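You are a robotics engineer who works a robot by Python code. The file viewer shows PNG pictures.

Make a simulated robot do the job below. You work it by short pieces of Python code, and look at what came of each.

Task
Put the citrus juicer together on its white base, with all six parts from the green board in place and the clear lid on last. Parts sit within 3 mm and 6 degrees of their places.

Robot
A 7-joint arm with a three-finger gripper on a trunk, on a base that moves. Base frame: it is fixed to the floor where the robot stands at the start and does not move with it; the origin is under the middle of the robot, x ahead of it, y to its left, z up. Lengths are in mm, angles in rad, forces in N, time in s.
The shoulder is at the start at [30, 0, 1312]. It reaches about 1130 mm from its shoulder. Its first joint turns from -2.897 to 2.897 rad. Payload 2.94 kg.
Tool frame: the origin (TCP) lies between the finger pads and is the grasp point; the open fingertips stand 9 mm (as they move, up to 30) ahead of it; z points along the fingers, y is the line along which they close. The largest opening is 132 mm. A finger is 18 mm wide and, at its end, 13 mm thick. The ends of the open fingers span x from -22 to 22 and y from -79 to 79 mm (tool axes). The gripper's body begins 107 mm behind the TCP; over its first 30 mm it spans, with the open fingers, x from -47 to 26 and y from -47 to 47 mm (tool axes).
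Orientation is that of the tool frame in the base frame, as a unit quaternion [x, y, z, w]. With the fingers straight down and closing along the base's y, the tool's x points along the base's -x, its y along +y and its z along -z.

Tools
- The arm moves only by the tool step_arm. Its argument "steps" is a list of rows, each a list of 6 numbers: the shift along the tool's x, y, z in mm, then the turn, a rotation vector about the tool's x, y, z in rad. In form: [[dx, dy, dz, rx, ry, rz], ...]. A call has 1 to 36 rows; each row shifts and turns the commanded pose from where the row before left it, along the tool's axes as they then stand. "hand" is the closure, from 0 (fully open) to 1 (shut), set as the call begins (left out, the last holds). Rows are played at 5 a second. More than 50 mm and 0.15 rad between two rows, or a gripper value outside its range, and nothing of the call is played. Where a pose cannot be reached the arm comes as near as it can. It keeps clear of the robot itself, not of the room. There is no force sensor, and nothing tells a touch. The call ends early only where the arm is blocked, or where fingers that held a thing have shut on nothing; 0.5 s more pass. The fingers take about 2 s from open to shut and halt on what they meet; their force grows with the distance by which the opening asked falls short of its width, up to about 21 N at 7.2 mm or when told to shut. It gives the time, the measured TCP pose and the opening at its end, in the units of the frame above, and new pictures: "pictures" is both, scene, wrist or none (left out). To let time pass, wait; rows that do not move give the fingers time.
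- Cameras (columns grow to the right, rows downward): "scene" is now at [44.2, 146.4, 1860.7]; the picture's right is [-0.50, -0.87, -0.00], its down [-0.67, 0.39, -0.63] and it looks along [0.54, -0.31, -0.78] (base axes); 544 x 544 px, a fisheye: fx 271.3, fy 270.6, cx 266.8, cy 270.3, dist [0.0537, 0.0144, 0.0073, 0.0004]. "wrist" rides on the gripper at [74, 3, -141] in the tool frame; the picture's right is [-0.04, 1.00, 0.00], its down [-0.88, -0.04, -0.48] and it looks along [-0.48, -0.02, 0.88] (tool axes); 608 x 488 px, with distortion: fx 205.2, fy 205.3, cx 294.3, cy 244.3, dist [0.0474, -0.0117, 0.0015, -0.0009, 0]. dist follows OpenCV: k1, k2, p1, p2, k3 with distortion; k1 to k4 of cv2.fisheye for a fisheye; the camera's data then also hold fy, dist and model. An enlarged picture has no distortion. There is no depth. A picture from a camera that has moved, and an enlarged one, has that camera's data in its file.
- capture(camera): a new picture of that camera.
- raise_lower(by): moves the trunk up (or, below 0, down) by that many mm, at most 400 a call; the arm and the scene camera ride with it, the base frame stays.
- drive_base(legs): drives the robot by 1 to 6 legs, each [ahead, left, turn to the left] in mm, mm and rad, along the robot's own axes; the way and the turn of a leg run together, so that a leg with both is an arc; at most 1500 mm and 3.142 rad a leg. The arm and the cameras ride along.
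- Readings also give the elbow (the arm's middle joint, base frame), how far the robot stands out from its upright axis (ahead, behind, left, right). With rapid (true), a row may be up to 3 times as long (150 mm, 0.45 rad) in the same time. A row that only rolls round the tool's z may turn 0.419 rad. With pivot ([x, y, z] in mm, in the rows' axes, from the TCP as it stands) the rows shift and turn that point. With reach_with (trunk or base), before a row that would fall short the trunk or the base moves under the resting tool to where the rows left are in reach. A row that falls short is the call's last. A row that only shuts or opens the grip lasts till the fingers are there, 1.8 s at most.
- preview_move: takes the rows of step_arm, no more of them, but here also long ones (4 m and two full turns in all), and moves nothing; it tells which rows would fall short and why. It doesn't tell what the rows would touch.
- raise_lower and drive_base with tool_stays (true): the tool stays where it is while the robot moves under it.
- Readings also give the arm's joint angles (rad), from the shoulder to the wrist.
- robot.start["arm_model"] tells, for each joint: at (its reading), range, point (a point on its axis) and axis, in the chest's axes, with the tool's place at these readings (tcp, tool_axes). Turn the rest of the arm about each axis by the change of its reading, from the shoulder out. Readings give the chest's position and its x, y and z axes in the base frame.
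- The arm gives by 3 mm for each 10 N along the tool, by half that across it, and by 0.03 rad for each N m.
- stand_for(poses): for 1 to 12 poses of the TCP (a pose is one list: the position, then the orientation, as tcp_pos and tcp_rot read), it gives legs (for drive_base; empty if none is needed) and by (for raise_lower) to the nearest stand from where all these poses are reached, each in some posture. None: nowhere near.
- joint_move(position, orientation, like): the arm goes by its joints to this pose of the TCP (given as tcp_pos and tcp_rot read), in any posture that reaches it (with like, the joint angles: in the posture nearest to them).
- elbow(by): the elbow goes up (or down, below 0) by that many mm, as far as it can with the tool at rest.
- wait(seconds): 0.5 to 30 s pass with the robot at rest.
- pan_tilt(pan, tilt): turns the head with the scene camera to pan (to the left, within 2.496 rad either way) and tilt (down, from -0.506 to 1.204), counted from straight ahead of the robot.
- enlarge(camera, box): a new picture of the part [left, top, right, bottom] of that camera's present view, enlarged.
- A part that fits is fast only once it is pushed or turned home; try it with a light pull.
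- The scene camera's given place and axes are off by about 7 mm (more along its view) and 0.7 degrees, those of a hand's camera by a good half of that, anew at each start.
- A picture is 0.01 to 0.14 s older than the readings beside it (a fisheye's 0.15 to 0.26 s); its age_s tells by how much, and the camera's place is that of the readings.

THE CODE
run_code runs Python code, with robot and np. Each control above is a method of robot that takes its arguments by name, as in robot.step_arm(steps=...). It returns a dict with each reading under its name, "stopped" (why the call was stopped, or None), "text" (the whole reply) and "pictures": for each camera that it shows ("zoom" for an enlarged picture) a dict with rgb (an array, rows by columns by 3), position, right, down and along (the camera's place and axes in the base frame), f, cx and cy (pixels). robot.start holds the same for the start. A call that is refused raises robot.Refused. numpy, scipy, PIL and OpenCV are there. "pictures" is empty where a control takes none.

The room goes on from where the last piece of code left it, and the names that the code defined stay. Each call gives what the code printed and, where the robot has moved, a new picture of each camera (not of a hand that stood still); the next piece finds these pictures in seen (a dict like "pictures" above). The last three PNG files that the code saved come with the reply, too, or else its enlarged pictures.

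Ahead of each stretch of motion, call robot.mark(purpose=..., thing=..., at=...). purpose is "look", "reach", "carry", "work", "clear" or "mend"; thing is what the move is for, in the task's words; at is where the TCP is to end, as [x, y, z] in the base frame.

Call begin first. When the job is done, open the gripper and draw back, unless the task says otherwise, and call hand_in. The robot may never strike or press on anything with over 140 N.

Request:
begin()

```text
The code runs in /workdir/runs/start0.
time_s: 0.0
tcp_pos: [272.9, -404.5, 1238.5]
tcp_rot: [0.0, 1.0, 0.001, 0.0]
gripper_width: 131.7
joint angles: [1.03, -0.035, 0.424, 1.836, 0.0, 0.915, -1.031]
elbow: [90.7, -100.7, 1727.8]
trunk travel left (down, up): [-376.0, 164.0]
robot x, y, heading: [-2.4, -1.6, 0.0]
stands out: [336.0, 270.0, 270.0, 492.0]
chest position: [2.3, -2.6, 1311.3]
chest axes: [[1.0, 0.0, -0.0021], [0.0, 1.0, 0.0016], [0.0021, -0.0016, 1.0]]
head pan, tilt: [-0.524, 0.89]
at 0 s; pictures: scene, wrist
```

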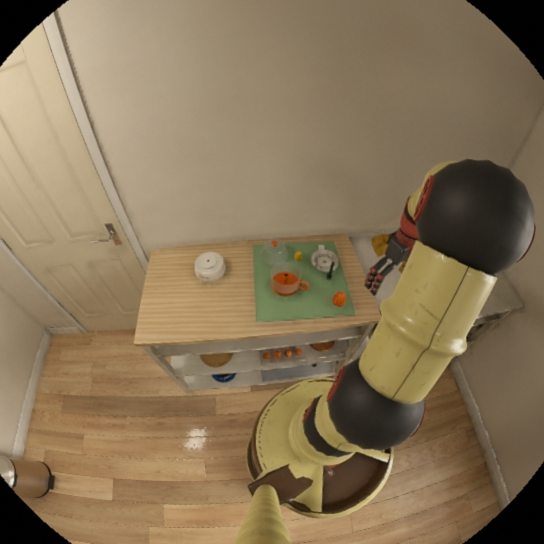

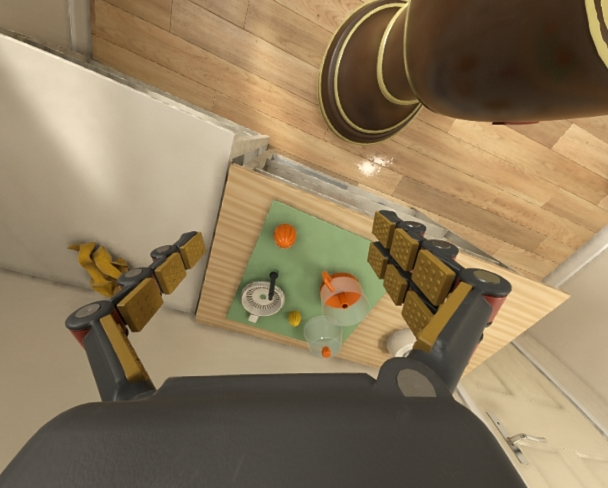

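```python
print(robot.start.keys())
print(robot.start['arm_model'])
for k,v in robot.start['pictures'].items():
    print(k,{a:b for a,b in v.items() if a!='rgb'})
r=robot.enlarge(camera='scene',box=[245,225,365,335]);
print({a:b for a,b in r['pictures']['zoom'].items() if a!='rgb'}, r['pictures']['zoom']['rgb'].shape)
z1=r['pictures']['zoom']
r=robot.enlarge(camera='scene',box=[170,225,260,315]);z2=r['pictures']['zoom']
r=robot.enlarge(camera='wrist',box=[220,210,390,370]);z3=r['pictures']['zoom']
```

```text
dict_keys(['stopped', 'text', 'time_s', 'tcp_pos', 'tcp_rot', 'gripper_width', 'joint angles', 'elbow', 'trunk travel left (down, up)', 'robot x, y, heading', 'stands out', 'chest position', 'chest axes', 'head pan, tilt', 'pictures', 'arm_model'])
{'at': [1.03062, -0.03473, 0.42446, 1.83609, 0.0007, 0.91455, -1.03097], 'range': [[-2.86234, 2.86234], [-1.46608, 2.05949], [-0.45379, 1.65806], [0.03491, 2.56563], [-2.86234, 2.86234], [-2.00713, 2.00713], [-3.00197, 3.00197]], 'point': [[27.7, 1.9, -176.9], [27.3, 2.2, 1.1], [22.8, 9.2, 224.6], [85.9, -96.4, 415.9], [152.9, -208.0, 368.7], [267.8, -399.2, 198.2], [268.0, -399.3, 128.2]], 'axis': [[0.0021, -0.0016, -1.0], [0.8576, 0.5143, 0.0009], [0.8576, 0.5143, 0.0009], [0.8576, 0.5143, 0.0009], [0.4091, -0.6811, -0.6073], [0.8578, 0.514, 0.0014], [0.0031, -0.0023, -1.0]], 'slides': [False, False, False, False, False, False, False], 'tcp': [268.6, -399.8, -69.8], 'tool_axes': [[-1.0, 0.0, -0.0031], [0.0001, 1.0, -0.0023], [0.0031, -0.0023, -1.0]]}
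scene {'position': array([  44.2,  146.4, 1860.7]), 'right': array([-4.998e-01, -8.661e-01, -4.000e-04]), 'down': array([-0.6741,  0.3893, -0.6277]), 'along': array([ 0.5438, -0.3135, -0.7784]), 'f': 271.3, 'cx': 266.8, 'cy': 270.3, 'fy': 270.6, 'dist': array([0.0537, 0.0144, 0.0073, 0.0004]), 'model': 'fisheye', 'age_s': 0.198}
wrist {'position': array([ 201. , -401. , 1378.5]), 'right': array([4.300e-02, 9.991e-01, 1.000e-04]), 'down': array([ 0.8791, -0.0379,  0.4752]), 'along': array([ 0.4748, -0.0203, -0.8798]), 'f': 205.2, 'cx': 294.3, 'cy': 244.3, 'fy': 205.3, 'dist': array([ 0.0474, -0.0117,  0.0015, -0.0009,  0.    ]), 'model': 'radial', 'age_s': 0.079}
{'position': array([  44.2,  146.4, 1860.7]), 'right': array([-4.998e-01, -8.661e-01, -4.000e-04]), 'down': array([-0.6741,  0.3893, -0.6277]), 'along': array([ 0.5438, -0.3135, -0.7784]), 'f': 1172.3, 'cx': 95.9, 'cy': 226.6, 'age_s': 0.198} (544, 544, 3)
at 0 s; pictures: 002_zoom.png, 003_zoom.png, 004_zoom.png
```

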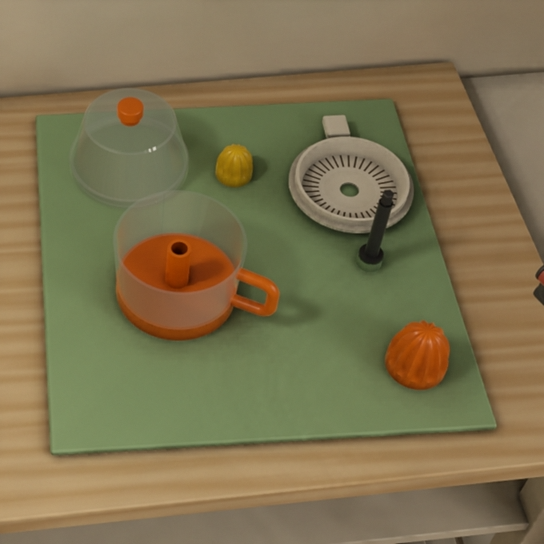

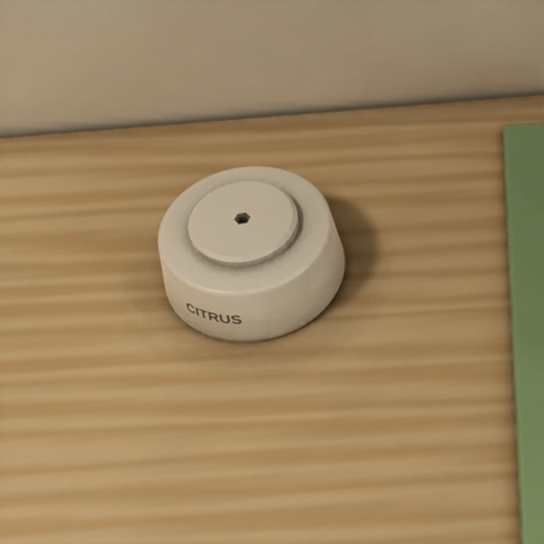

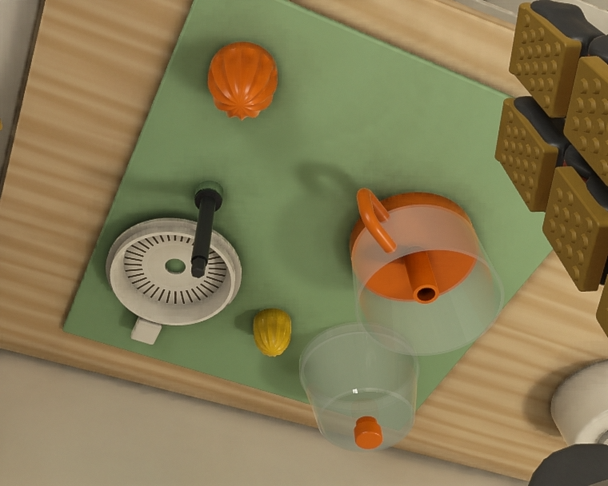

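```python
Z={}
def zoom(cam,box,name):
    r=robot.enlarge(camera=cam,box=box); Z[name]=r['pictures']['zoom']; print(name,{a:b for a,b in Z[name].items() if a in('f','cx','cy')}); return Z[name]
Z['s_all']=z1;Z['s_base']=z2;Z['w_all']=z3
zoom('scene',[300,235,355,290],'s1')
zoom('scene',[255,232,320,297],'s2')
zoom('wrist',[235,265,310,330],'w1')
```

```text
s1 {'f': 2029.4, 'cx': -194.5, 'cy': 332.6}
s2 {'f': 2029.4, 'cx': 113.6, 'cy': 316.1}
w1 {'f': 1552.1, 'cx': 467.8, 'cy': -155.5}
at 0 s; pictures: 005_zoom.png, 006_zoom.png, 007_zoom.png
```

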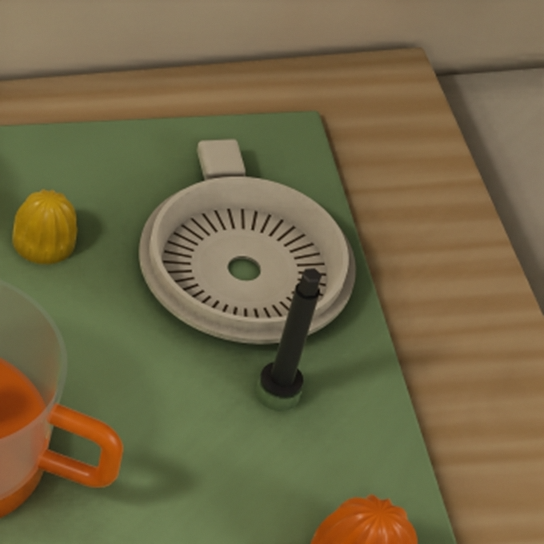

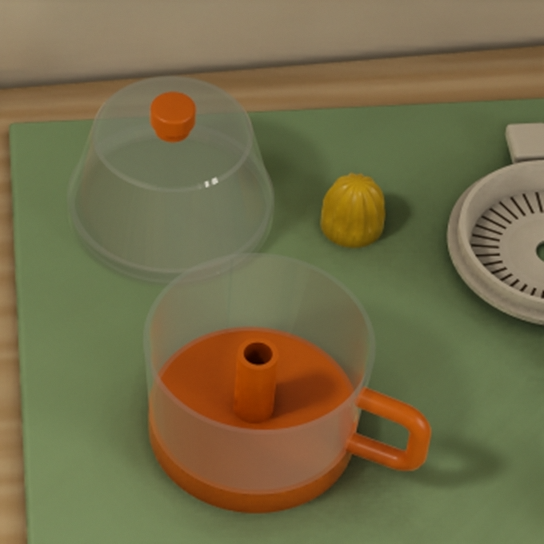

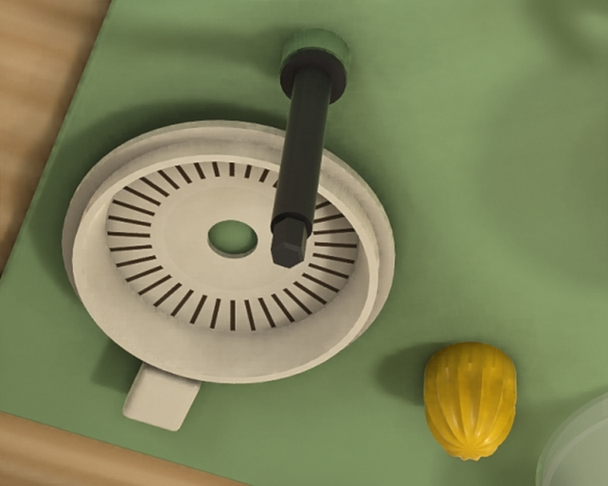

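```python
import cv2
from PIL import Image, ImageDraw
from scipy.spatial.transform import Rotation as Rot
np.set_printoptions(precision=2,suppress=True)
def ray(p,u,v):
    f=p['f'];fy=p.get('fy',f)
    if 'dist' in p and p.get('dist') is not None:
        K=np.array([[f,0,p['cx']],[0,fy,p['cy']],[0,0,1.]])
        pt=np.array([[[u,v]]],float)
        if p.get('model')=='fisheye': x,y=cv2.fisheye.undistortPoints(pt,K,np.array(p['dist'],float))[0,0]
        else: x,y=cv2.undistortPoints(pt,K,np.array(p['dist'],float))[0,0]
    else: x=(u-p['cx'])/f;y=(v-p['cy'])/fy
    d=x*np.array(p['right'])+y*np.array(p['down'])+np.array(p['along'])
    return np.array(p['position'],float),d/np.linalg.norm(d)
def tri(*obs):
    A=np.zeros((3,3));b=np.zeros(3);rs=[]
    for p,u,v in obs:
        o,d=ray(p,u,v);M=np.eye(3)-np.outer(d,d);A+=M;b+=M@o;rs.append((o,M))
    X=np.linalg.solve(A,b)
    return X,[round(float(np.linalg.norm(M@(X-o))),1) for o,M in rs]
def onz(p,u,v,z):
    o,d=ray(p,u,v);return o+d*(z-o[2])/d[2]
def proj(p,X):
    X=np.atleast_2d(X)-np.array(p['position']);z=X@p['along']
    return np.c_[p['cx']+p['f']*(X@p['right'])/z,p['cy']+p['f']*(X@p['down'])/z]
S=Z['s_all'];W=Z['w_all']
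print('shaft top',tri((Z['s1'],311,274),(Z['w1'],287,256)))
print('strainer hole',tri((Z['s1'],244,267),(Z['w1'],233,239)))
print('tube top',tri((Z['s2'],257,353),(W,426,293)))
print('knob top',tri((Z['s2'],173,107),(W,368,437)))
print('yellow top',tri((Z['s2'],355,180),(Z['w1'],473,450)))
print('orange top',tri((S,428,331),(W,241,108)))
print('board far right',tri((S,392,99),(W,64,329)))
print('tab corner',tri((Z['s1'],198,142),(Z['w1'],179,432)),tri((Z['s1'],236,140),(Z['w1'],122,415)))
s0=robot.start['pictures']['scene'];w0=robot.start['pictures']['wrist']
print('board near right',tri((S,496,427),(w0,275,200)))
```

```text
shaft top (array([ 547.51, -471.55,  998.9 ]), [6.0, 6.0])
strainer hole (array([ 633.03, -512.35,  895.86]), [6.4, 6.4])
tube top (array([ 618.99, -278.42,  956.25]), [6.0, 6.0])
knob top (array([ 791.42, -327.46,  977.07]), [5.5, 5.5])
yellow top (array([ 719.85, -418.31,  930.57]), [6.4, 6.4])
orange top (array([ 427.81, -432.9 ,  944.66]), [7.6, 7.6])
board far right (array([ 715.82, -640.02,  896.68]), [5.6, 5.6])
tab corner (array([ 723.29, -542.37,  913.27]), [7.1, 7.1]) (array([ 712.26, -564.98,  913.23]), [7.0, 7.0])
board near right (array([ 336.41, -454.43,  881.44]), [6.7, 6.7])
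at 0 s; pictures: none, as the robot has not moved
```

```python
for n,uv in dict(fl=(135,343),bl=(152,250),br=(349,235),fr=(381,320)).items(): print(n,onz(s0,*uv,885))
for z in (940,950,960,970): print('base top',z,onz(Z['s_base'],242,218,z))
print([onz(S,*uv,890) for uv in [(37,114),(392,99),(496,427),(52,452)]])
zoom('scene',[187,243,232,288],'sb')
zoom('wrist',[375,315,435,370],'wb')
zoom('wrist',[255,210,315,260],'wo')
print(robot.stand_for(poses=[[860,-70,1200,0,1,0,0],[860,-70,1000,0,1,0,0],[791,-327,970,0,1,0,0],[428,-433,920,0,1,0,0],[720,-550,910,0,1,0,0]]))
```

```text
fl [663.79 410.96 885.  ]
bl [1142.43  202.75  885.  ]
br [ 716.59 -748.38  885.  ]
fr [ 248.59 -530.22  885.  ]
base top 940 [868.47 -22.09 940.  ]
base top 950 [859.52 -20.26 950.  ]
base top 960 [850.57 -18.43 960.  ]
base top 970 [841.62 -16.6  970.  ]
[array([ 900.77, -269.11,  890.  ]), array([ 715.23, -639.03,  890.  ]), array([ 326.9 , -448.12,  890.  ]), array([511.59, -76.24, 890.  ])]
sb {'f': 2029.4, 'cx': 709.3, 'cy': 308.8}
wb {'f': 1854.4, 'cx': -675.6, 'cy': -623.1}
wo {'f': 1998.4, 'cx': 394.0, 'cy': 333.6}
{'stopped': None, 'text': 'legs: [[150.0, -75.0, 0.0]]\nby: 0.0', 'legs': [[150.0, -75.0, 0.0]], 'by': 0.0, 'pictures': {}}
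at 0 s; pictures: scene, wrist, 008_zoom.png, 009_zoom.png, 010_zoom.png
```

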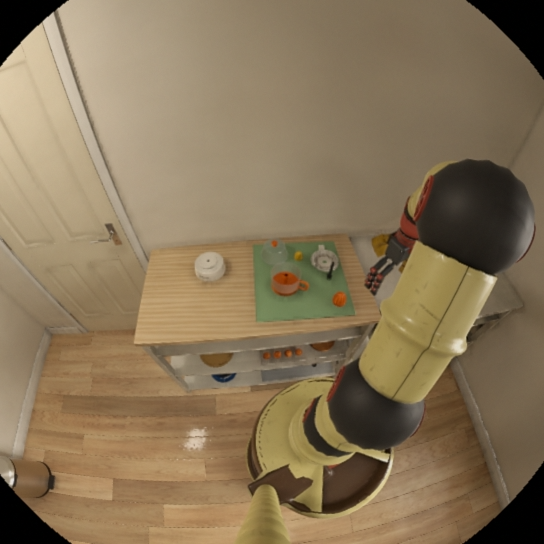

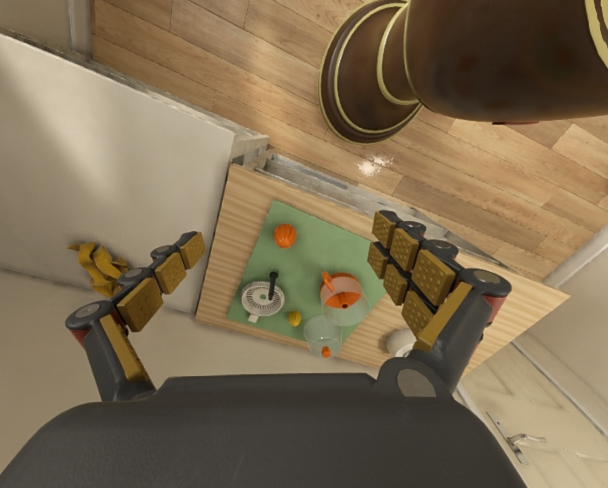

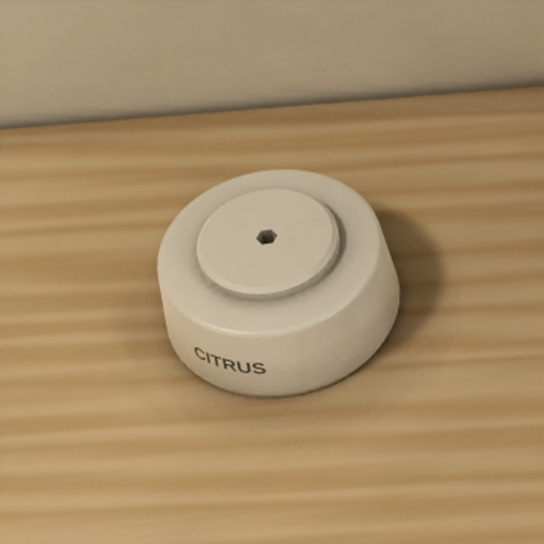

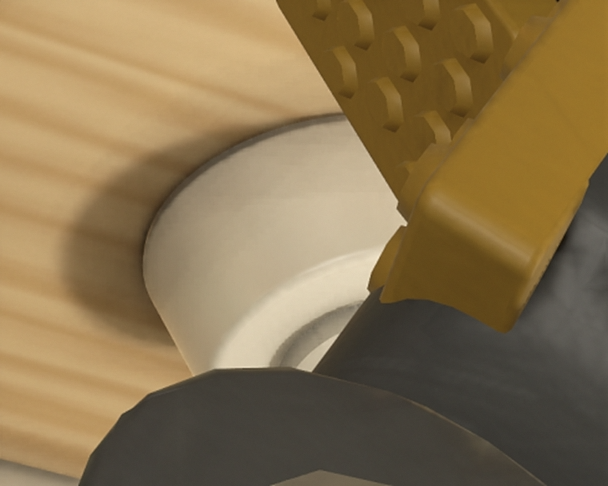

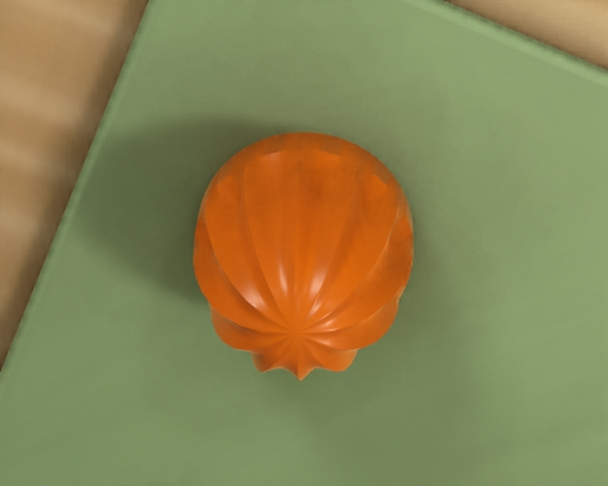

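```python
# keep a tiled sharp view of the start pose for calibration
POSES={}
def Tof(r):
    return Rot.from_quat(r['tcp_rot']).as_matrix(), np.array(r['tcp_pos'],float)
POSES['p0']=robot.start
robot.mark(purpose='reach',thing='drive shaft (black spindle)',at=[547,-471,990])
r=robot.drive_base(legs=[[140,40,0]])
print(r['text'])
POSES['p1']=r
```

```text
time_s: 1.8
tcp_pos: [411.0, -364.6, 1238.3]
tcp_rot: [0.0, 1.0, 0.001, 0.001]
gripper_width: 131.7
joint angles: [1.037, -0.037, 0.424, 1.838, 0.002, 0.916, -1.037]
elbow: [229.3, -60.8, 1724.5]
trunk travel left (down, up): [-376.0, 164.0]
robot x, y, heading: [140.1, 41.1, 0.002]
stands out: [331.0, 293.0, 270.0, 494.0]
chest position: [141.1, 37.5, 1311.5]
chest axes: [[1.0, 0.0016, -0.0007], [-0.0016, 1.0, 0.002], [0.0007, -0.002, 1.0]]
head pan, tilt: [-0.524, 0.89]
at 2 s; pictures: scene, wrist
```

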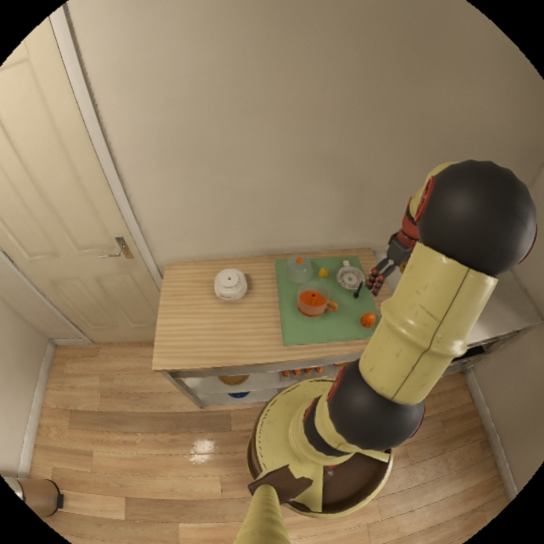

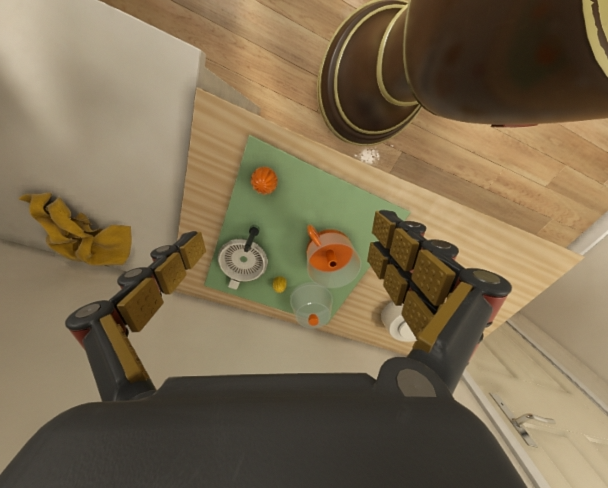

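```python
Z['w_p0']=w0;Z['s_p0']=s0;Z['w_p1']=seen['wrist'];Z['s_p1']=seen['scene']
print(r['tcp_rot'],{a:b for a,b in seen['wrist'].items() if a!='rgb'})
zoom('scene',[270,245,390,355],'s1_all')
zoom('scene',[195,250,267,322],'s1_base')
zoom('scene',[315,250,380,315],'s1_a')
zoom('scene',[280,250,350,320],'s1_b')
zoom('wrist',[235,155,295,205],'w1_o')
zoom('wrist',[185,125,425,335],'w1_all')
zoom('wrist',[205,218,300,298],'w1_a')
zoom('wrist',[270,218,380,333],'w1_b')
```

```text
[0.0, 1.0, 0.001, 0.001] {'position': array([ 335.5, -361.4, 1379.6]), 'right': array([0.04, 1.  , 0.  ]), 'down': array([ 0.88, -0.04,  0.48]), 'along': array([ 0.48, -0.02, -0.88]), 'f': 205.2, 'cx': 294.3, 'cy': 244.3, 'fy': 205.3, 'dist': array([ 0.05, -0.01,  0.  , -0.  ,  0.  ]), 'model': 'radial', 'age_s': 0.096}
s1_all {'f': 1123.3, 'cx': -13.4, 'cy': 135.7}
s1_base {'f': 1986.0, 'cx': 542.0, 'cy': 152.4}
s1_a {'f': 2029.4, 'cx': -358.6, 'cy': 174.0}
s1_b {'f': 2019.2, 'cx': -98.4, 'cy': 157.2}
w1_o {'f': 2015.1, 'cx': 589.7, 'cy': 870.5}
w1_all {'f': 480.7, 'cx': 279.3, 'cy': 276.1}
w1_a {'f': 1252.9, 'cx': 556.5, 'cy': 160.2}
w1_b {'f': 876.2, 'cx': 174.0, 'cy': 112.0}
at 2 s; pictures: 020_zoom.png, 021_zoom.png, 022_zoom.png
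```

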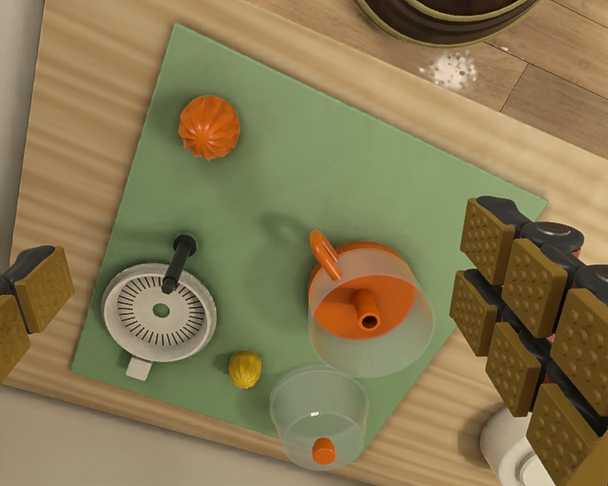

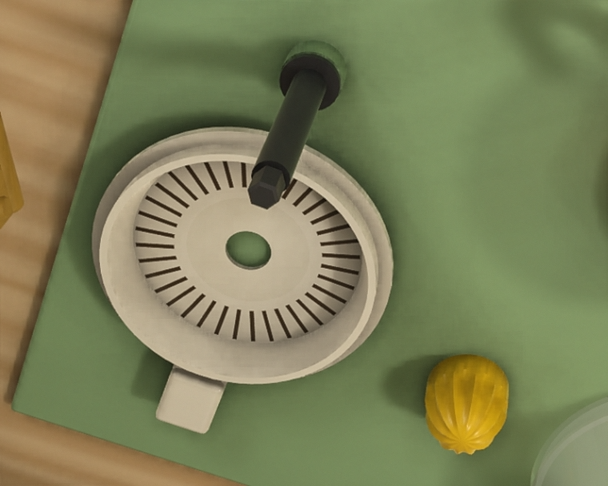

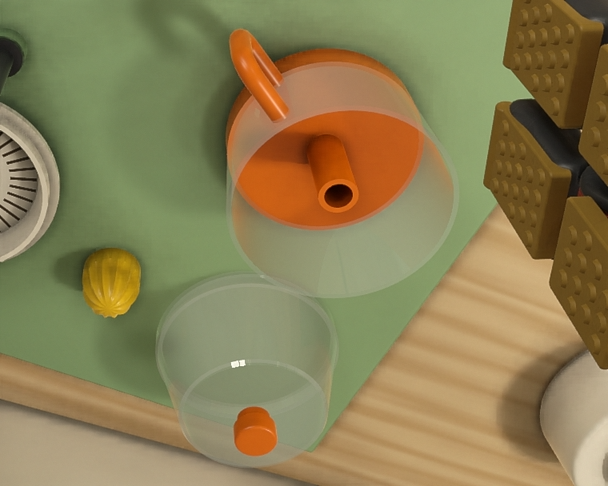

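```python
def show(name,box=None,sc=1,out=None,pts=None,gamma=1,curves=None):
    p=Z[name] if isinstance(name,str) else name
    a=p['rgb']
    if gamma!=1: a=(255*(a/255.)**gamma).astype(np.uint8)
    im=Image.fromarray(a)
    if box is None: box=(0,0,im.width,im.height)
    im=im.crop(box); im=im.resize((int(im.width*sc),int(im.height*sc)),Image.BICUBIC)
    d=ImageDraw.Draw(im)
    T=lambda u,v:((u+.5-box[0])*sc-.5,(v+.5-box[1])*sc-.5)
    if pts is not None:
        for u,v in pts:
            x,y=T(u,v);d.line([x-4,y,x+4,y],fill=(255,0,0));d.line([x,y-4,x,y+4],fill=(255,0,0))
    if curves is not None:
        cols=[(255,0,0),(0,0,255),(0,255,255),(255,0,255),(255,255,0),(0,255,0)]
        for i,c in enumerate(curves):
            for u,v in c:
                x,y=T(u,v);d.ellipse([x-.7,y-.7,x+.7,y+.7],fill=cols[i%6])
    im.save(out or ('v_%s.png'%name))
print('shaft top',tri((Z['w1_a'],264,194),(Z['w1'],287,256)))
print('strainer hole',tri((Z['w1_a'],248.5,250.5),(Z['w1'],233,239)))
print('tube top',tri((Z['w1_b'],338.5,195),(W,426,293)))
print('knob top',tri((Z['w1_b'],256,437),(W,368,437)))
print('board far right',tri((Z['w1_a'],12,409),(W,64,329)))
print('tab',tri((Z['w1_a'],207,434),(Z['w1'],179,432)))
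show('s1_base');show('s1_a');show('s1_b')
```

```text
shaft top (array([ 547.29, -471.88, 1006.02]), [1.7, 1.7])
strainer hole (array([ 635.87, -513.76,  900.42]), [1.3, 1.3])
tube top (array([ 617.02, -280.65,  965.7 ]), [1.6, 1.6])
knob top (array([ 793.7 , -328.24,  980.58]), [2.0, 2.0])
board far right (array([ 730.08, -648.47,  889.58]), [0.3, 0.3])
tab (array([ 729.77, -545.71,  914.56]), [1.5, 1.5])
at 2 s; pictures: v_s1_base.png, v_s1_a.png, v_s1_b.png
```

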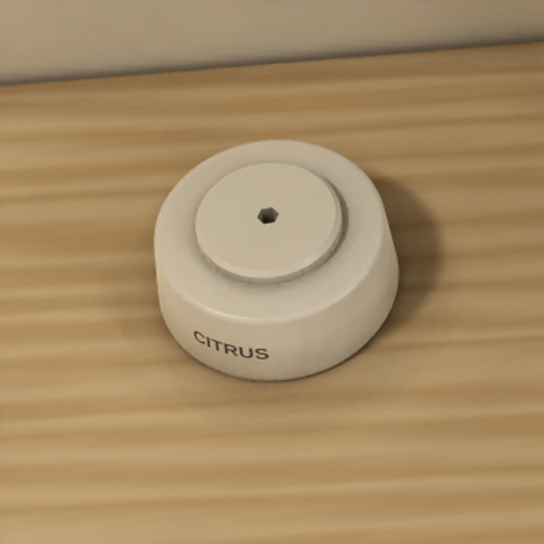

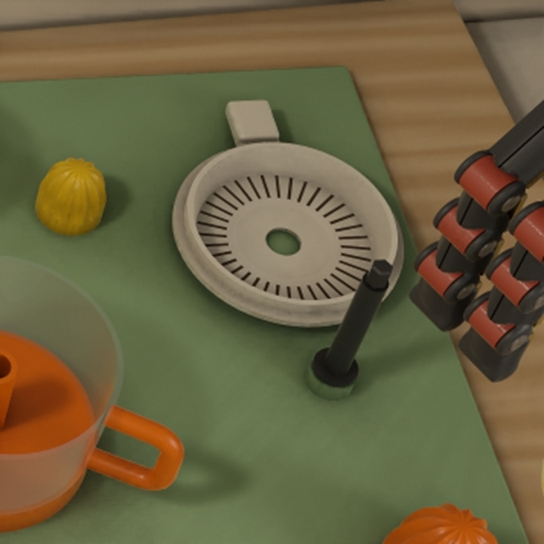

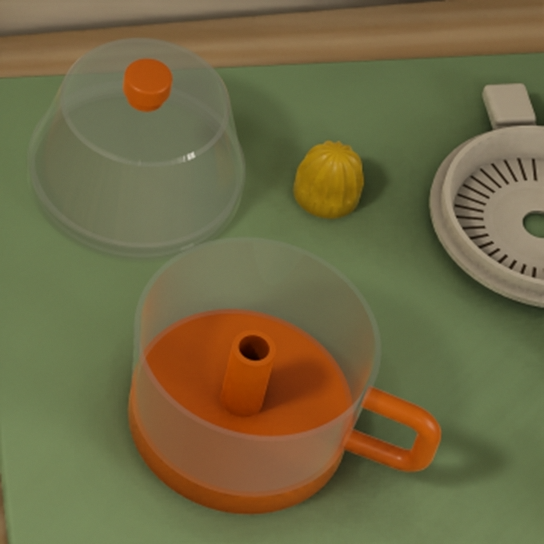

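```python
def projd(p,X):
    X=np.atleast_2d(X)-np.array(p['position']);z=X@p['along'];x=(X@p['right'])/z;y=(X@p['down'])/z
    if p.get('dist') is not None:
        d=p['dist']
        if p.get('model')=='fisheye':
            r=np.hypot(x,y);t=np.arctan(r);s=t*(1+d[0]*t**2+d[1]*t**4+d[2]*t**6+d[3]*t**8)/np.maximum(r,1e-9);x,y=x*s,y*s
        else:
            r2=x*x+y*y;k=1+d[0]*r2+d[1]*r2**2+d[4]*r2**3
            x,y=x*k+2*d[2]*x*y+d[3]*(r2+2*x*x),y*k+d[2]*(r2+2*y*y)+2*d[3]*x*y
    return np.c_[p['cx']+p['f']*x,p['cy']+p.get('fy',p['f'])*y]
def rect(p,c,half,n=400,gamma=1):
    # top view: right = +x, up = +y
    g=(np.arange(n)-(n-1)/2)*2*half/n
    X,Y=np.meshgrid(c[0]+g,c[1]-g)
    uv=projd(p,np.c_[X.ravel(),Y.ravel(),np.full(n*n,c[2])]).astype(np.float32)
    a=cv2.remap(p['rgb'],uv[:,0].reshape(n,n),uv[:,1].reshape(n,n),cv2.INTER_CUBIC)
    if gamma!=1:a=(255*(a/255.)**gamma).astype(np.uint8)
    return a
def samp(p,X):
    uv=projd(p,X).astype(np.float32)
    from scipy.ndimage import map_coordinates
    return np.stack([map_coordinates(p['rgb'][...,k].astype(float),[uv[:,1],uv[:,0]],order=1,mode='nearest') for k in range(3)],-1)
from scipy.optimize import minimize, least_squares
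def hexfit(p,c,af,edges=range(6),d=0.5,sign=1,a0s=range(0,60,10)):
    # angle = direction of a vertex
    def sc(q):
        s=0;P=[];Q=[]
        for k in edges:
            a=np.radians(q[3]+30+60*k);nn=np.array([np.cos(a),np.sin(a),0]);t=np.array([-nn[1],nn[0],0])
            b=np.array([q[0],q[1],c[2]])+nn*q[2]/2+np.linspace(-.24,.24,9)[:,None]*q[2]*t
            P.append(b+d*nn);Q.append(b-d*nn)
        D=(samp(p,np.vstack(P)).mean(1)-samp(p,np.vstack(Q)).mean(1))
        return -(np.abs(D).mean() if sign==0 else sign*D.mean())
    best=None
    for a0 in a0s:
        x0=np.array([c[0],c[1],af,a0]);rr=minimize(sc,x0,method='Nelder-Mead',options=dict(initial_simplex=np.vstack([x0,x0+np.diag([.5,.5,.5,5])]),xatol=.01,fatol=.01))
        if best is None or rr.fun<best.fun:best=rr
    return best.x,best.fun
ims=[]
for n,uv,z in [('w1_a',(264,194),1005),('w1',(287,256),1005),('sb',(266,237),955),('s1_base',(267,215),955)]:
    c=onz(Z[n],*uv,z);ims.append(rect(Z[n],c,12,300,.6));print(n,c,hexfit(Z[n],c,11))
Image.fromarray(np.hstack(ims)).save('r.png')
```

```text
w1_a [ 547.1  -470.48 1005.  ] (array([ 547.18, -470.77,   10.3 ,    2.96]), np.float64(-67.60214097719543))
w1 [ 549.25 -473.7  1005.  ] (array([ 548.3 , -473.58,   10.46,    0.91]), np.float64(-75.22940861652202))
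sb [854.94 -19.   955.  ] (array([855.21, -19.21,  10.6 ,  10.19]), np.float64(-67.0430825241025))
s1_base [855.7 -19.  955. ] (array([855.47, -19.14,  10.73,  12.06]), np.float64(-70.33258274290422))
at 2 s; pictures: r.png
```

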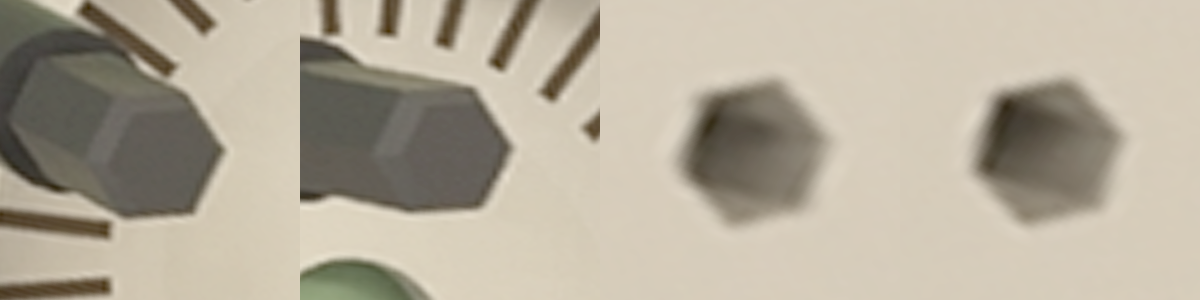

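```python
from scipy.spatial.transform import Slerp
R0=np.diag([-1.,1,-1])
def Rd(psi): return Rot.from_euler('z',psi,degrees=True).as_matrix()@R0
def yaw(R): 
    M=R@R0.T; return np.degrees(np.arctan2(M[1,0]-M[0,1],M[0,0]+M[1,1]))
last=r
CMD=list(Tof(r))
LOG=[]
def rows_from(poses,start=None):
    R,p=start or CMD;rows=[]
    for R2,p2 in poses:
        rows.append([float(x) for x in np.r_[R.T@(p2-p),Rot.from_matrix(R.T@R2).as_rotvec()]]);R,p=R2,p2
    return rows
def path(way,R1=None,v=40,w=0.12,rad=50,rs=(0,1),acc=14,vend=None):
    # polyline with rounded corners, eased speed
    Ra,pa=CMD;R1=Ra if R1 is None else R1
    P=[pa]+[np.array(x,float) for x in way];pts=[P[0]]
    for i in range(1,len(P)-1):
        a,b,c=P[i-1],P[i],P[i+1];la=np.linalg.norm(b-a);lc=np.linalg.norm(c-b)
        rr=rad[i-1] if np.ndim(rad) else rad
        A=b+(a-b)/la*min(rr,la*(.5 if i>1 else .9));C=b+(c-b)/lc*min(rr,lc*(.5 if i<len(P)-2 else .9))
        for t in np.linspace(0,1,15):pts.append((1-t)**2*A+2*t*(1-t)*b+t*t*C)
    pts.append(P[-1]);pts=np.array(pts);s=np.r_[0,np.cumsum(np.linalg.norm(np.diff(pts,axis=0),axis=1)+1e-9)];L=s[-1]
    rv=Rot.from_matrix(Ra.T@R1).as_rotvec();ang=np.linalg.norm(rv)
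    for n in range(1,37):
        k=max(1,min(3,(n+1)//2));ww=np.minimum(np.minimum(np.arange(1,n+1),np.arange(n,0,-1)),k).astype(float)
        u=np.cumsum(ww)/ww.sum();ur=np.clip((u-rs[0])/(rs[1]-rs[0]),0,1)
        if L*np.diff(np.r_[0,u]).max()<=v and ang*np.diff(np.r_[0,ur]).max()<=w:break
    return [(Ra@Rot.from_rotvec(rv*b).as_matrix(),np.array([np.interp(a*L,s,pts[:,j]) for j in range(3)])) for a,b in zip(u,ur)]
def rep(r):
    R,p=Tof(r)
    print('t',r['time_s'],'stop',r['stopped'],'tcp',p,'cmd',CMD[1],'yaw %.2f'%yaw(R),'z-axis',np.round(R[:,2]*1000),'rot err mrad',np.round(1000*Rot.from_matrix(R@CMD[0].T).as_rotvec(),1),'w',r['gripper_width'],'j',r['joint angles'])
def play(poses,hand=None,**kw):
    global last
    rows=rows_from(poses)
    if hand is not None: kw['hand']=hand
    r=robot.step_arm(steps=rows,**kw);CMD[0],CMD[1]=poses[-1];last=r;LOG.append((CMD[0].copy(),CMD[1].copy(),r));rep(r)
    if r['stopped']: print(r['text'])
    return r
def go(way,R1=None,hand=None,**kw): return play(path(way,R1,**kw),hand)
def grip(h,n=1): return play([tuple(CMD)]*n,hand=h)
def snap(tag):
    POSES[tag]=last
    for c in ('wrist','scene'):
        Z[c[0]+'_'+tag]=robot.capture(camera=c)['pictures'][c]
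robot.mark(purpose='reach',thing='drive shaft (black spindle)',at=[547,-471,1000])
go([[530,-458,1130],[547,-471,1065]],Rd(65),hand=0.6)
snap('p2')
```

```text
t 4.7 stop None tcp [ 547.8 -470.4 1064.2] cmd [ 547. -471. 1065.] yaw 65.09 z-axis [   -7.     3. -1000.] rot err mrad [2.9 6.6 1.6] w 53.1 j [0.935, 0.496, 0.459, 1.417, -0.003, 0.77, -2.066]
at 5 s; pictures: scene, wrist
```

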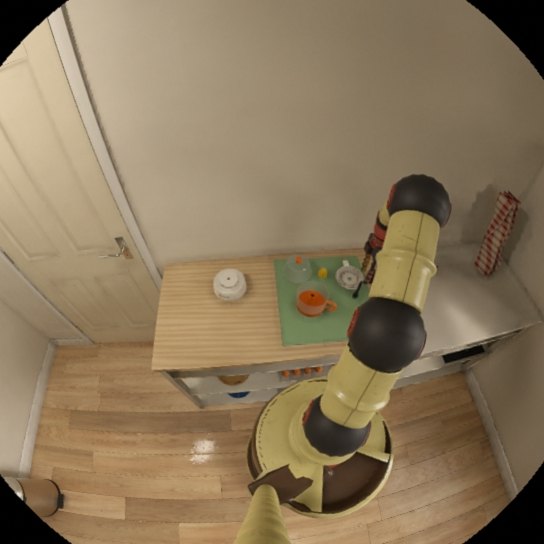

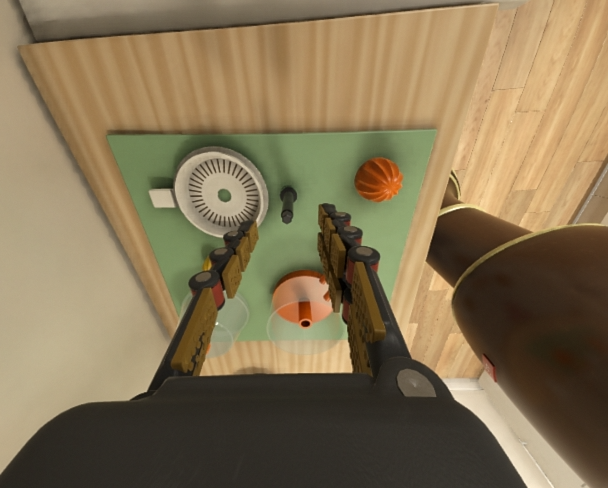

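```python
print(last['text'])
zoom('wrist',[95,115,455,360],'w2_all')
zoom('wrist',[345,145,415,210],'w2_o')
zoom('wrist',[255,260,355,360],'w2_j')
zoom('scene',[270,245,390,355],'s2_all')
zoom('scene',[195,250,267,322],'s2_base')
zoom('wrist',[190,180,390,350],'w2_f')
zoom('wrist',[140,135,280,250],'w2_st')
zoom('wrist',[258,178,318,230],'w2_sh')
zoom('scene',[325,235,395,305],'s2_a')
```

```text
time_s: 4.7
tcp_pos: [547.8, -470.4, 1064.2]
tcp_rot: [-0.538, 0.843, 0.003, -0.002]
gripper_width: 53.1
joint angles: [0.935, 0.496, 0.459, 1.417, -0.003, 0.77, -2.066]
elbow: [357.6, -212.0, 1603.6]
joints allow a turn about the tool's z of: [5.061, -0.873]
trunk travel left (down, up): [-376.0, 164.0]
robot x, y, heading: [139.7, 41.0, 0.002]
stands out: [473.0, 293.0, 270.0, 600.0]
chest position: [144.2, 35.4, 1310.7]
chest axes: [[1.0, 0.0016, -0.0036], [-0.0016, 1.0, 0.0031], [0.0036, -0.0031, 1.0]]
head pan, tilt: [-0.524, 0.89]
w2_all {'f': 356.6, 'cx': 334.5, 'cy': 255.0}
w2_o {'f': 1550.1, 'cx': -335.6, 'cy': 742.6}
w2_j {'f': 1016.0, 'cx': 251.2, 'cy': -77.4}
s2_all {'f': 1123.3, 'cx': -13.4, 'cy': 135.7}
s2_base {'f': 1986.0, 'cx': 542.0, 'cy': 152.4}
w2_f {'f': 593.0, 'cx': 315.6, 'cy': 185.0}
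w2_st {'f': 876.7, 'cx': 655.9, 'cy': 462.0}
w2_sh {'f': 1928.3, 'cx': 362.9, 'cy': 620.5}
s2_a {'f': 1880.8, 'cx': -408.6, 'cy': 273.9}
at 5 s; pictures: 033_zoom.png, 034_zoom.png, 035_zoom.png
```

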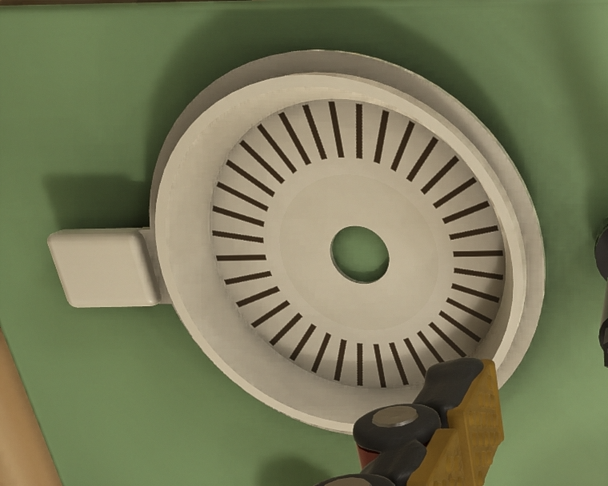

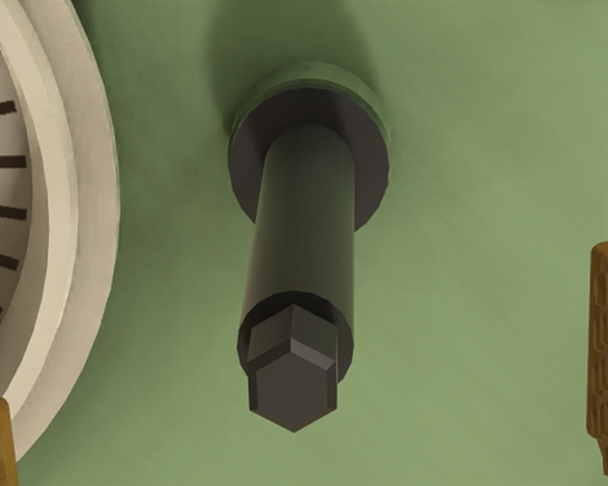

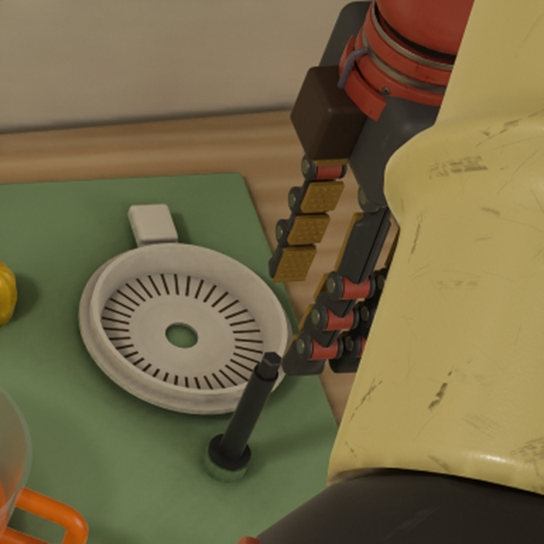

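```python
show('w2_f',sc=1.5);show('w2_all',sc=1);show('w2_j')
```

```text
at 5 s; pictures: v_w2_f.png, v_w2_all.png, v_w2_j.png
```

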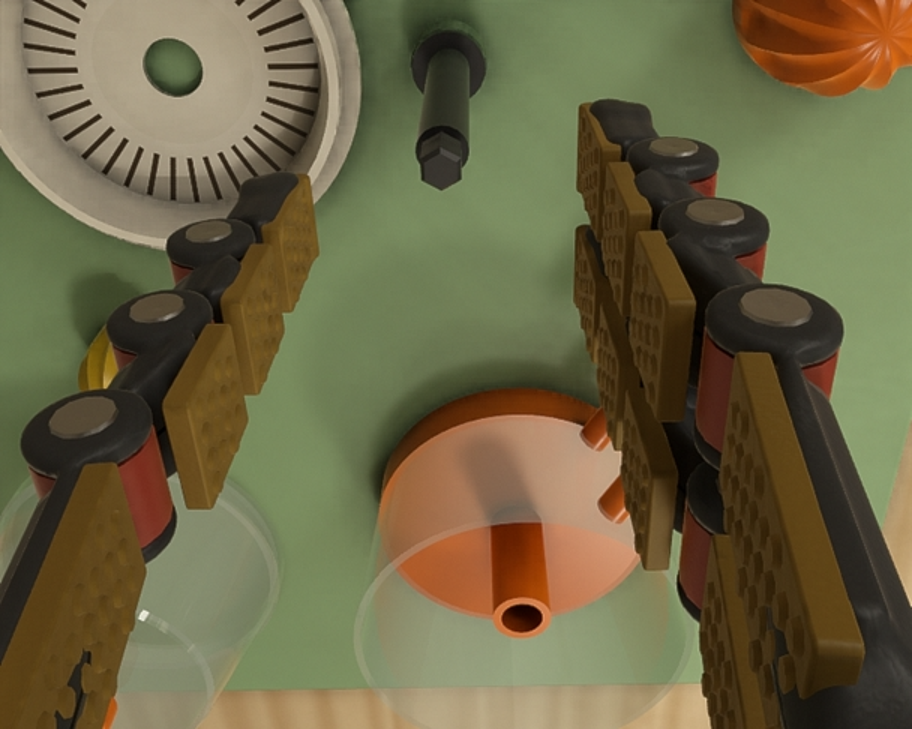

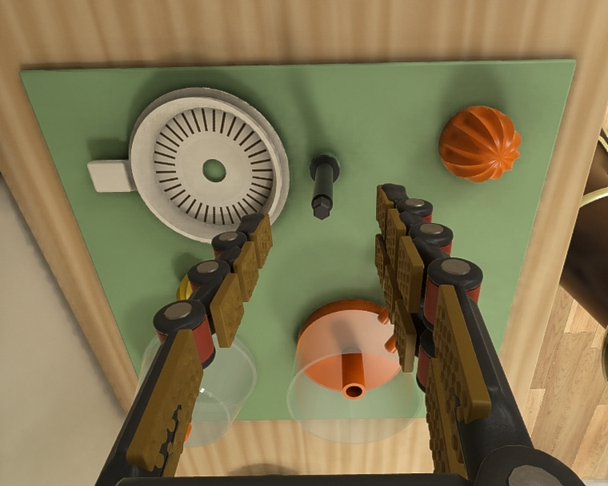

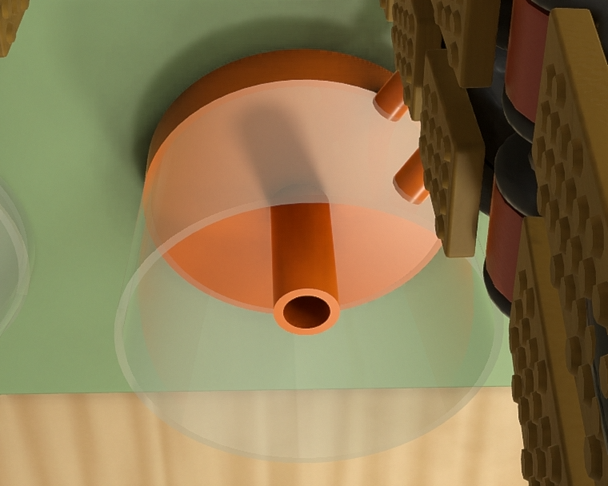

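```python
def camT(p):
    M=np.c_[p['right'],p['down'],p['along']];U,_,Vt=np.linalg.svd(M);return U@Vt,np.array(p['position'],float)
AM=robot.start['arm_model']
def FK(r):
    R=np.array(AM['tool_axes']).T.copy();p=np.array(AM['tcp'],float)
    for j in range(6,-1,-1):
        ax=np.array(AM['axis'][j]);ax/=np.linalg.norm(ax);Q=Rot.from_rotvec(ax*(r['joint angles'][j]-AM['at'][j])).as_matrix();o=np.array(AM['point'][j])
        p=o+Q@(p-o);R=Q@R
    C=np.array(r['chest axes']).T
    return C@R,C@p+np.array(r['chest position'])
for t in ('p0','p1','p2'):
    R,p=Tof(POSES[t]);Rc,pc=camT(Z['w_'+t]);Rf,pf=FK(POSES[t])
    print(t,R.T@(pc-p),Rot.from_matrix(R.T@Rc).as_rotvec()*1000,'FK',pf-p,Rot.from_matrix(Rf@R.T).as_rotvec()*1000, Z['s_'+t]['position'],Rot.from_matrix(camT(Z['s_'+t])[0]).as_rotvec()*1000)
print('shaft top',tri((Z['w1_a'],264,194),(Z['w1'],287,256),(Z['w2_sh'],293,392)))
print('strainer hole',tri((Z['w1_a'],248.5,250.5),(Z['w1'],233,239),(Z['w2_st'],360,255)))
print('tube top',tri((Z['w1_b'],338.5,195),(W,426,293),(Z['w2_j'],307,311.5)))
```

```text
p0 [  71.9     3.78 -139.99] [-380.57 -400.26 1577.1 ] FK [-1.98  2.22  2.17] [-3.3  -0.72  1.03] [  44.2  146.4 1860.7] [-1342.22  2324.64  -820.21]
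p1 [  75.22    3.48 -141.44] [-380.96 -397.93 1575.6 ] FK [-3.56  2.35  3.02] [-1.24 -0.96  0.41] [ 182.   185.6 1860.8] [-1342.74  2322.36  -819.94]
p2 [  71.88    4.04 -142.16] [-381.62 -398.41 1577.54] FK [-2.2   1.8   2.42] [-2.27 -3.08 -1.27] [ 186.9  183.4 1860.9] [-1344.33  2324.61  -817.13]
shaft top (array([ 552.15, -470.77, 1003.76]), [3.8, 3.6, 6.4])
strainer hole (array([ 637.78, -511.98,  901.36]), [2.7, 3.4, 5.5])
tube top (array([ 621.12, -279.27,  964.19]), [3.0, 2.7, 4.5])
at 5 s; pictures: none, as the robot has not moved
```

```python
from scipy.ndimage import gaussian_filter1d
def circ(c,r,a0=0,a1=360,n=120):
    a=np.radians(np.linspace(a0,a1,n));return np.c_[c[0]+r*np.cos(a),c[1]+r*np.sin(a),np.full(n,c[2])]
def cfit(p,c,r,arcs=((0,360),),win=2.,it=3,fixr=False,sign=0):
    c=np.array(c,float)
    a=np.radians(np.concatenate([np.arange(x,y,3) for x,y in arcs]));N=np.c_[np.cos(a),np.sin(a),0*a]
    px=np.linalg.norm(c-p['position'])/p['f']
    for i in range(it):
        t=np.arange(-win-2*px,win+2*px,px/4)
        V=samp(p,(c+N[:,None,:]*(r+t)[None,:,None]).reshape(-1,3)).reshape(len(a),len(t),3)
        G=gaussian_filter1d(V,3,axis=1,order=1)
        G=np.linalg.norm(G,axis=2) if sign==0 else sign*G.mean(2)
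        G[:,np.abs(t)>win]=-1e9
        P=c+N*(r+t[G.argmax(1)])[:,None]
        f=lambda q:np.hypot(P[:,0]-q[0],P[:,1]-q[1])-(r if fixr else q[2])
        s=least_squares(f,[c[0],c[1],r],loss='cauchy',f_scale=px*.7)
        c[:2]=s.x[:2];r=r if fixr else s.x[2];win=max(win/2,2*px)
    return c,r,float(np.median(np.abs(f(s.x))))
OBS={}  # point -> list of (picname,u,v,sigma_px)
def addo(pt,n,u,v,s=1.): 
    OBS[pt]=[o for o in OBS.get(pt,[]) if o[0]!=n]+[(n,u,v,s)]
def addc(pt,n,u,v,z,r,s=.5,**kw):
    c,rr,e=cfit(Z[n],onz(Z[n],u,v,z),r,**kw);uv=projd(Z[n],c)[0];addo(pt,n,*uv,s);print(pt,n,uv,'r %.2f e %.2f'%(rr,e))
for n,u,v in [('w1_a',248.5,250.5),('w1',233,239),('w2_st',360,255),('s1',244,268),('s1_a',283,241),('s2_a',181,335)]: addc('sthole',n,u,v,897,9.8,s=1,win=.8)
for n,u,v in [('w1_b',338.5,195),('w_all',426,293),('w2_j',307,311.5),('s2',257,353),('s1_b',254,347)]: addc('tube',n,u,v,962,7,win=1.2,sign=1)
for n,u,v in [('w1_a',264.5,195),('w1',287.5,256.5),('w2_sh',293,393),('s1',311,274),('s1_a',382,266),('s2_a',271,358)]: addo('shtop',n,u,v,1.2)
def crops(L,h=20,sc=6,out='c.png',gamma=1):
    ims=[]
    for n,u,v in L:
        a=cv2.warpAffine(Z[n]['rgb'],np.array([[sc,0,h*sc-u*sc],[0,sc,h*sc-v*sc]],float),(2*h*sc,2*h*sc),flags=cv2.INTER_CUBIC)
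        if gamma!=1:a=(255*(a/255.)**gamma).astype(np.uint8)
        im=Image.fromarray(a);d=ImageDraw.Draw(im);m=h*sc
        for s_ in(-1,1):d.line([m+s_*sc,m,m+s_*3*sc,m],fill=(255,0,0));d.line([m,m+s_*sc,m,m+s_*3*sc],fill=(255,0,0))
        d.text((2,2),'%s %.1f %.1f'%(n,u,v),fill=(0,0,255));ims.append(np.array(im))
    while len(ims)%5 and len(ims)>5:ims.append(ims[0]*0)
    Image.fromarray(np.vstack([np.hstack(ims[i:i+5]) for i in range(0,len(ims),5)])).save(out)
L=[('w1_a',12,409),('w_all',64,329),('w2_all',20,69),('s1',320,112),('s1_a',349,66),
('w1_all',175,23),('w2_all',576,60),('s_all',496,427),('w1_all',548,202),('s_all',52,452),
('wo',295,335),('w1_o',*projd(Z['w1_o'],onz(Z['w1_all'],203,137,950))[0]),('w2_o',*projd(Z['w2_o'],onz(Z['w2_all'],499,160,950))[0]),('s1',378,511),('s1_a',456,522),
('w1',179,431),('w1_a',207,433),('w2_st',70,306),('s1',198,142),('s1_a',227,102)]
crops(L)
```

```text
sthole w1_a [247.85 250.25] r 10.35 e 0.01
sthole w1 [232.04 239.02] r 10.35 e 0.01
sthole w2_st [359.25 254.86] r 10.32 e 0.02
sthole s1 [243.85 267.93] r 10.18 e 0.14
sthole s1_a [282.97 241.23] r 10.24 e 0.01
sthole s2_a [181.25 334.85] r 10.24 e 0.01
tube w1_b [338.01 195.54] r 8.05 e 0.00
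tube w_all [425.68 293.91] r 7.95 e 0.01
tube w2_j [306.2  311.82] r 8.06 e 0.01
tube s2 [257.59 353.15] r 7.97 e 0.01
tube s1_b [253.63 347.41] r 8.05 e 0.01
at 5 s; pictures: c.png
```

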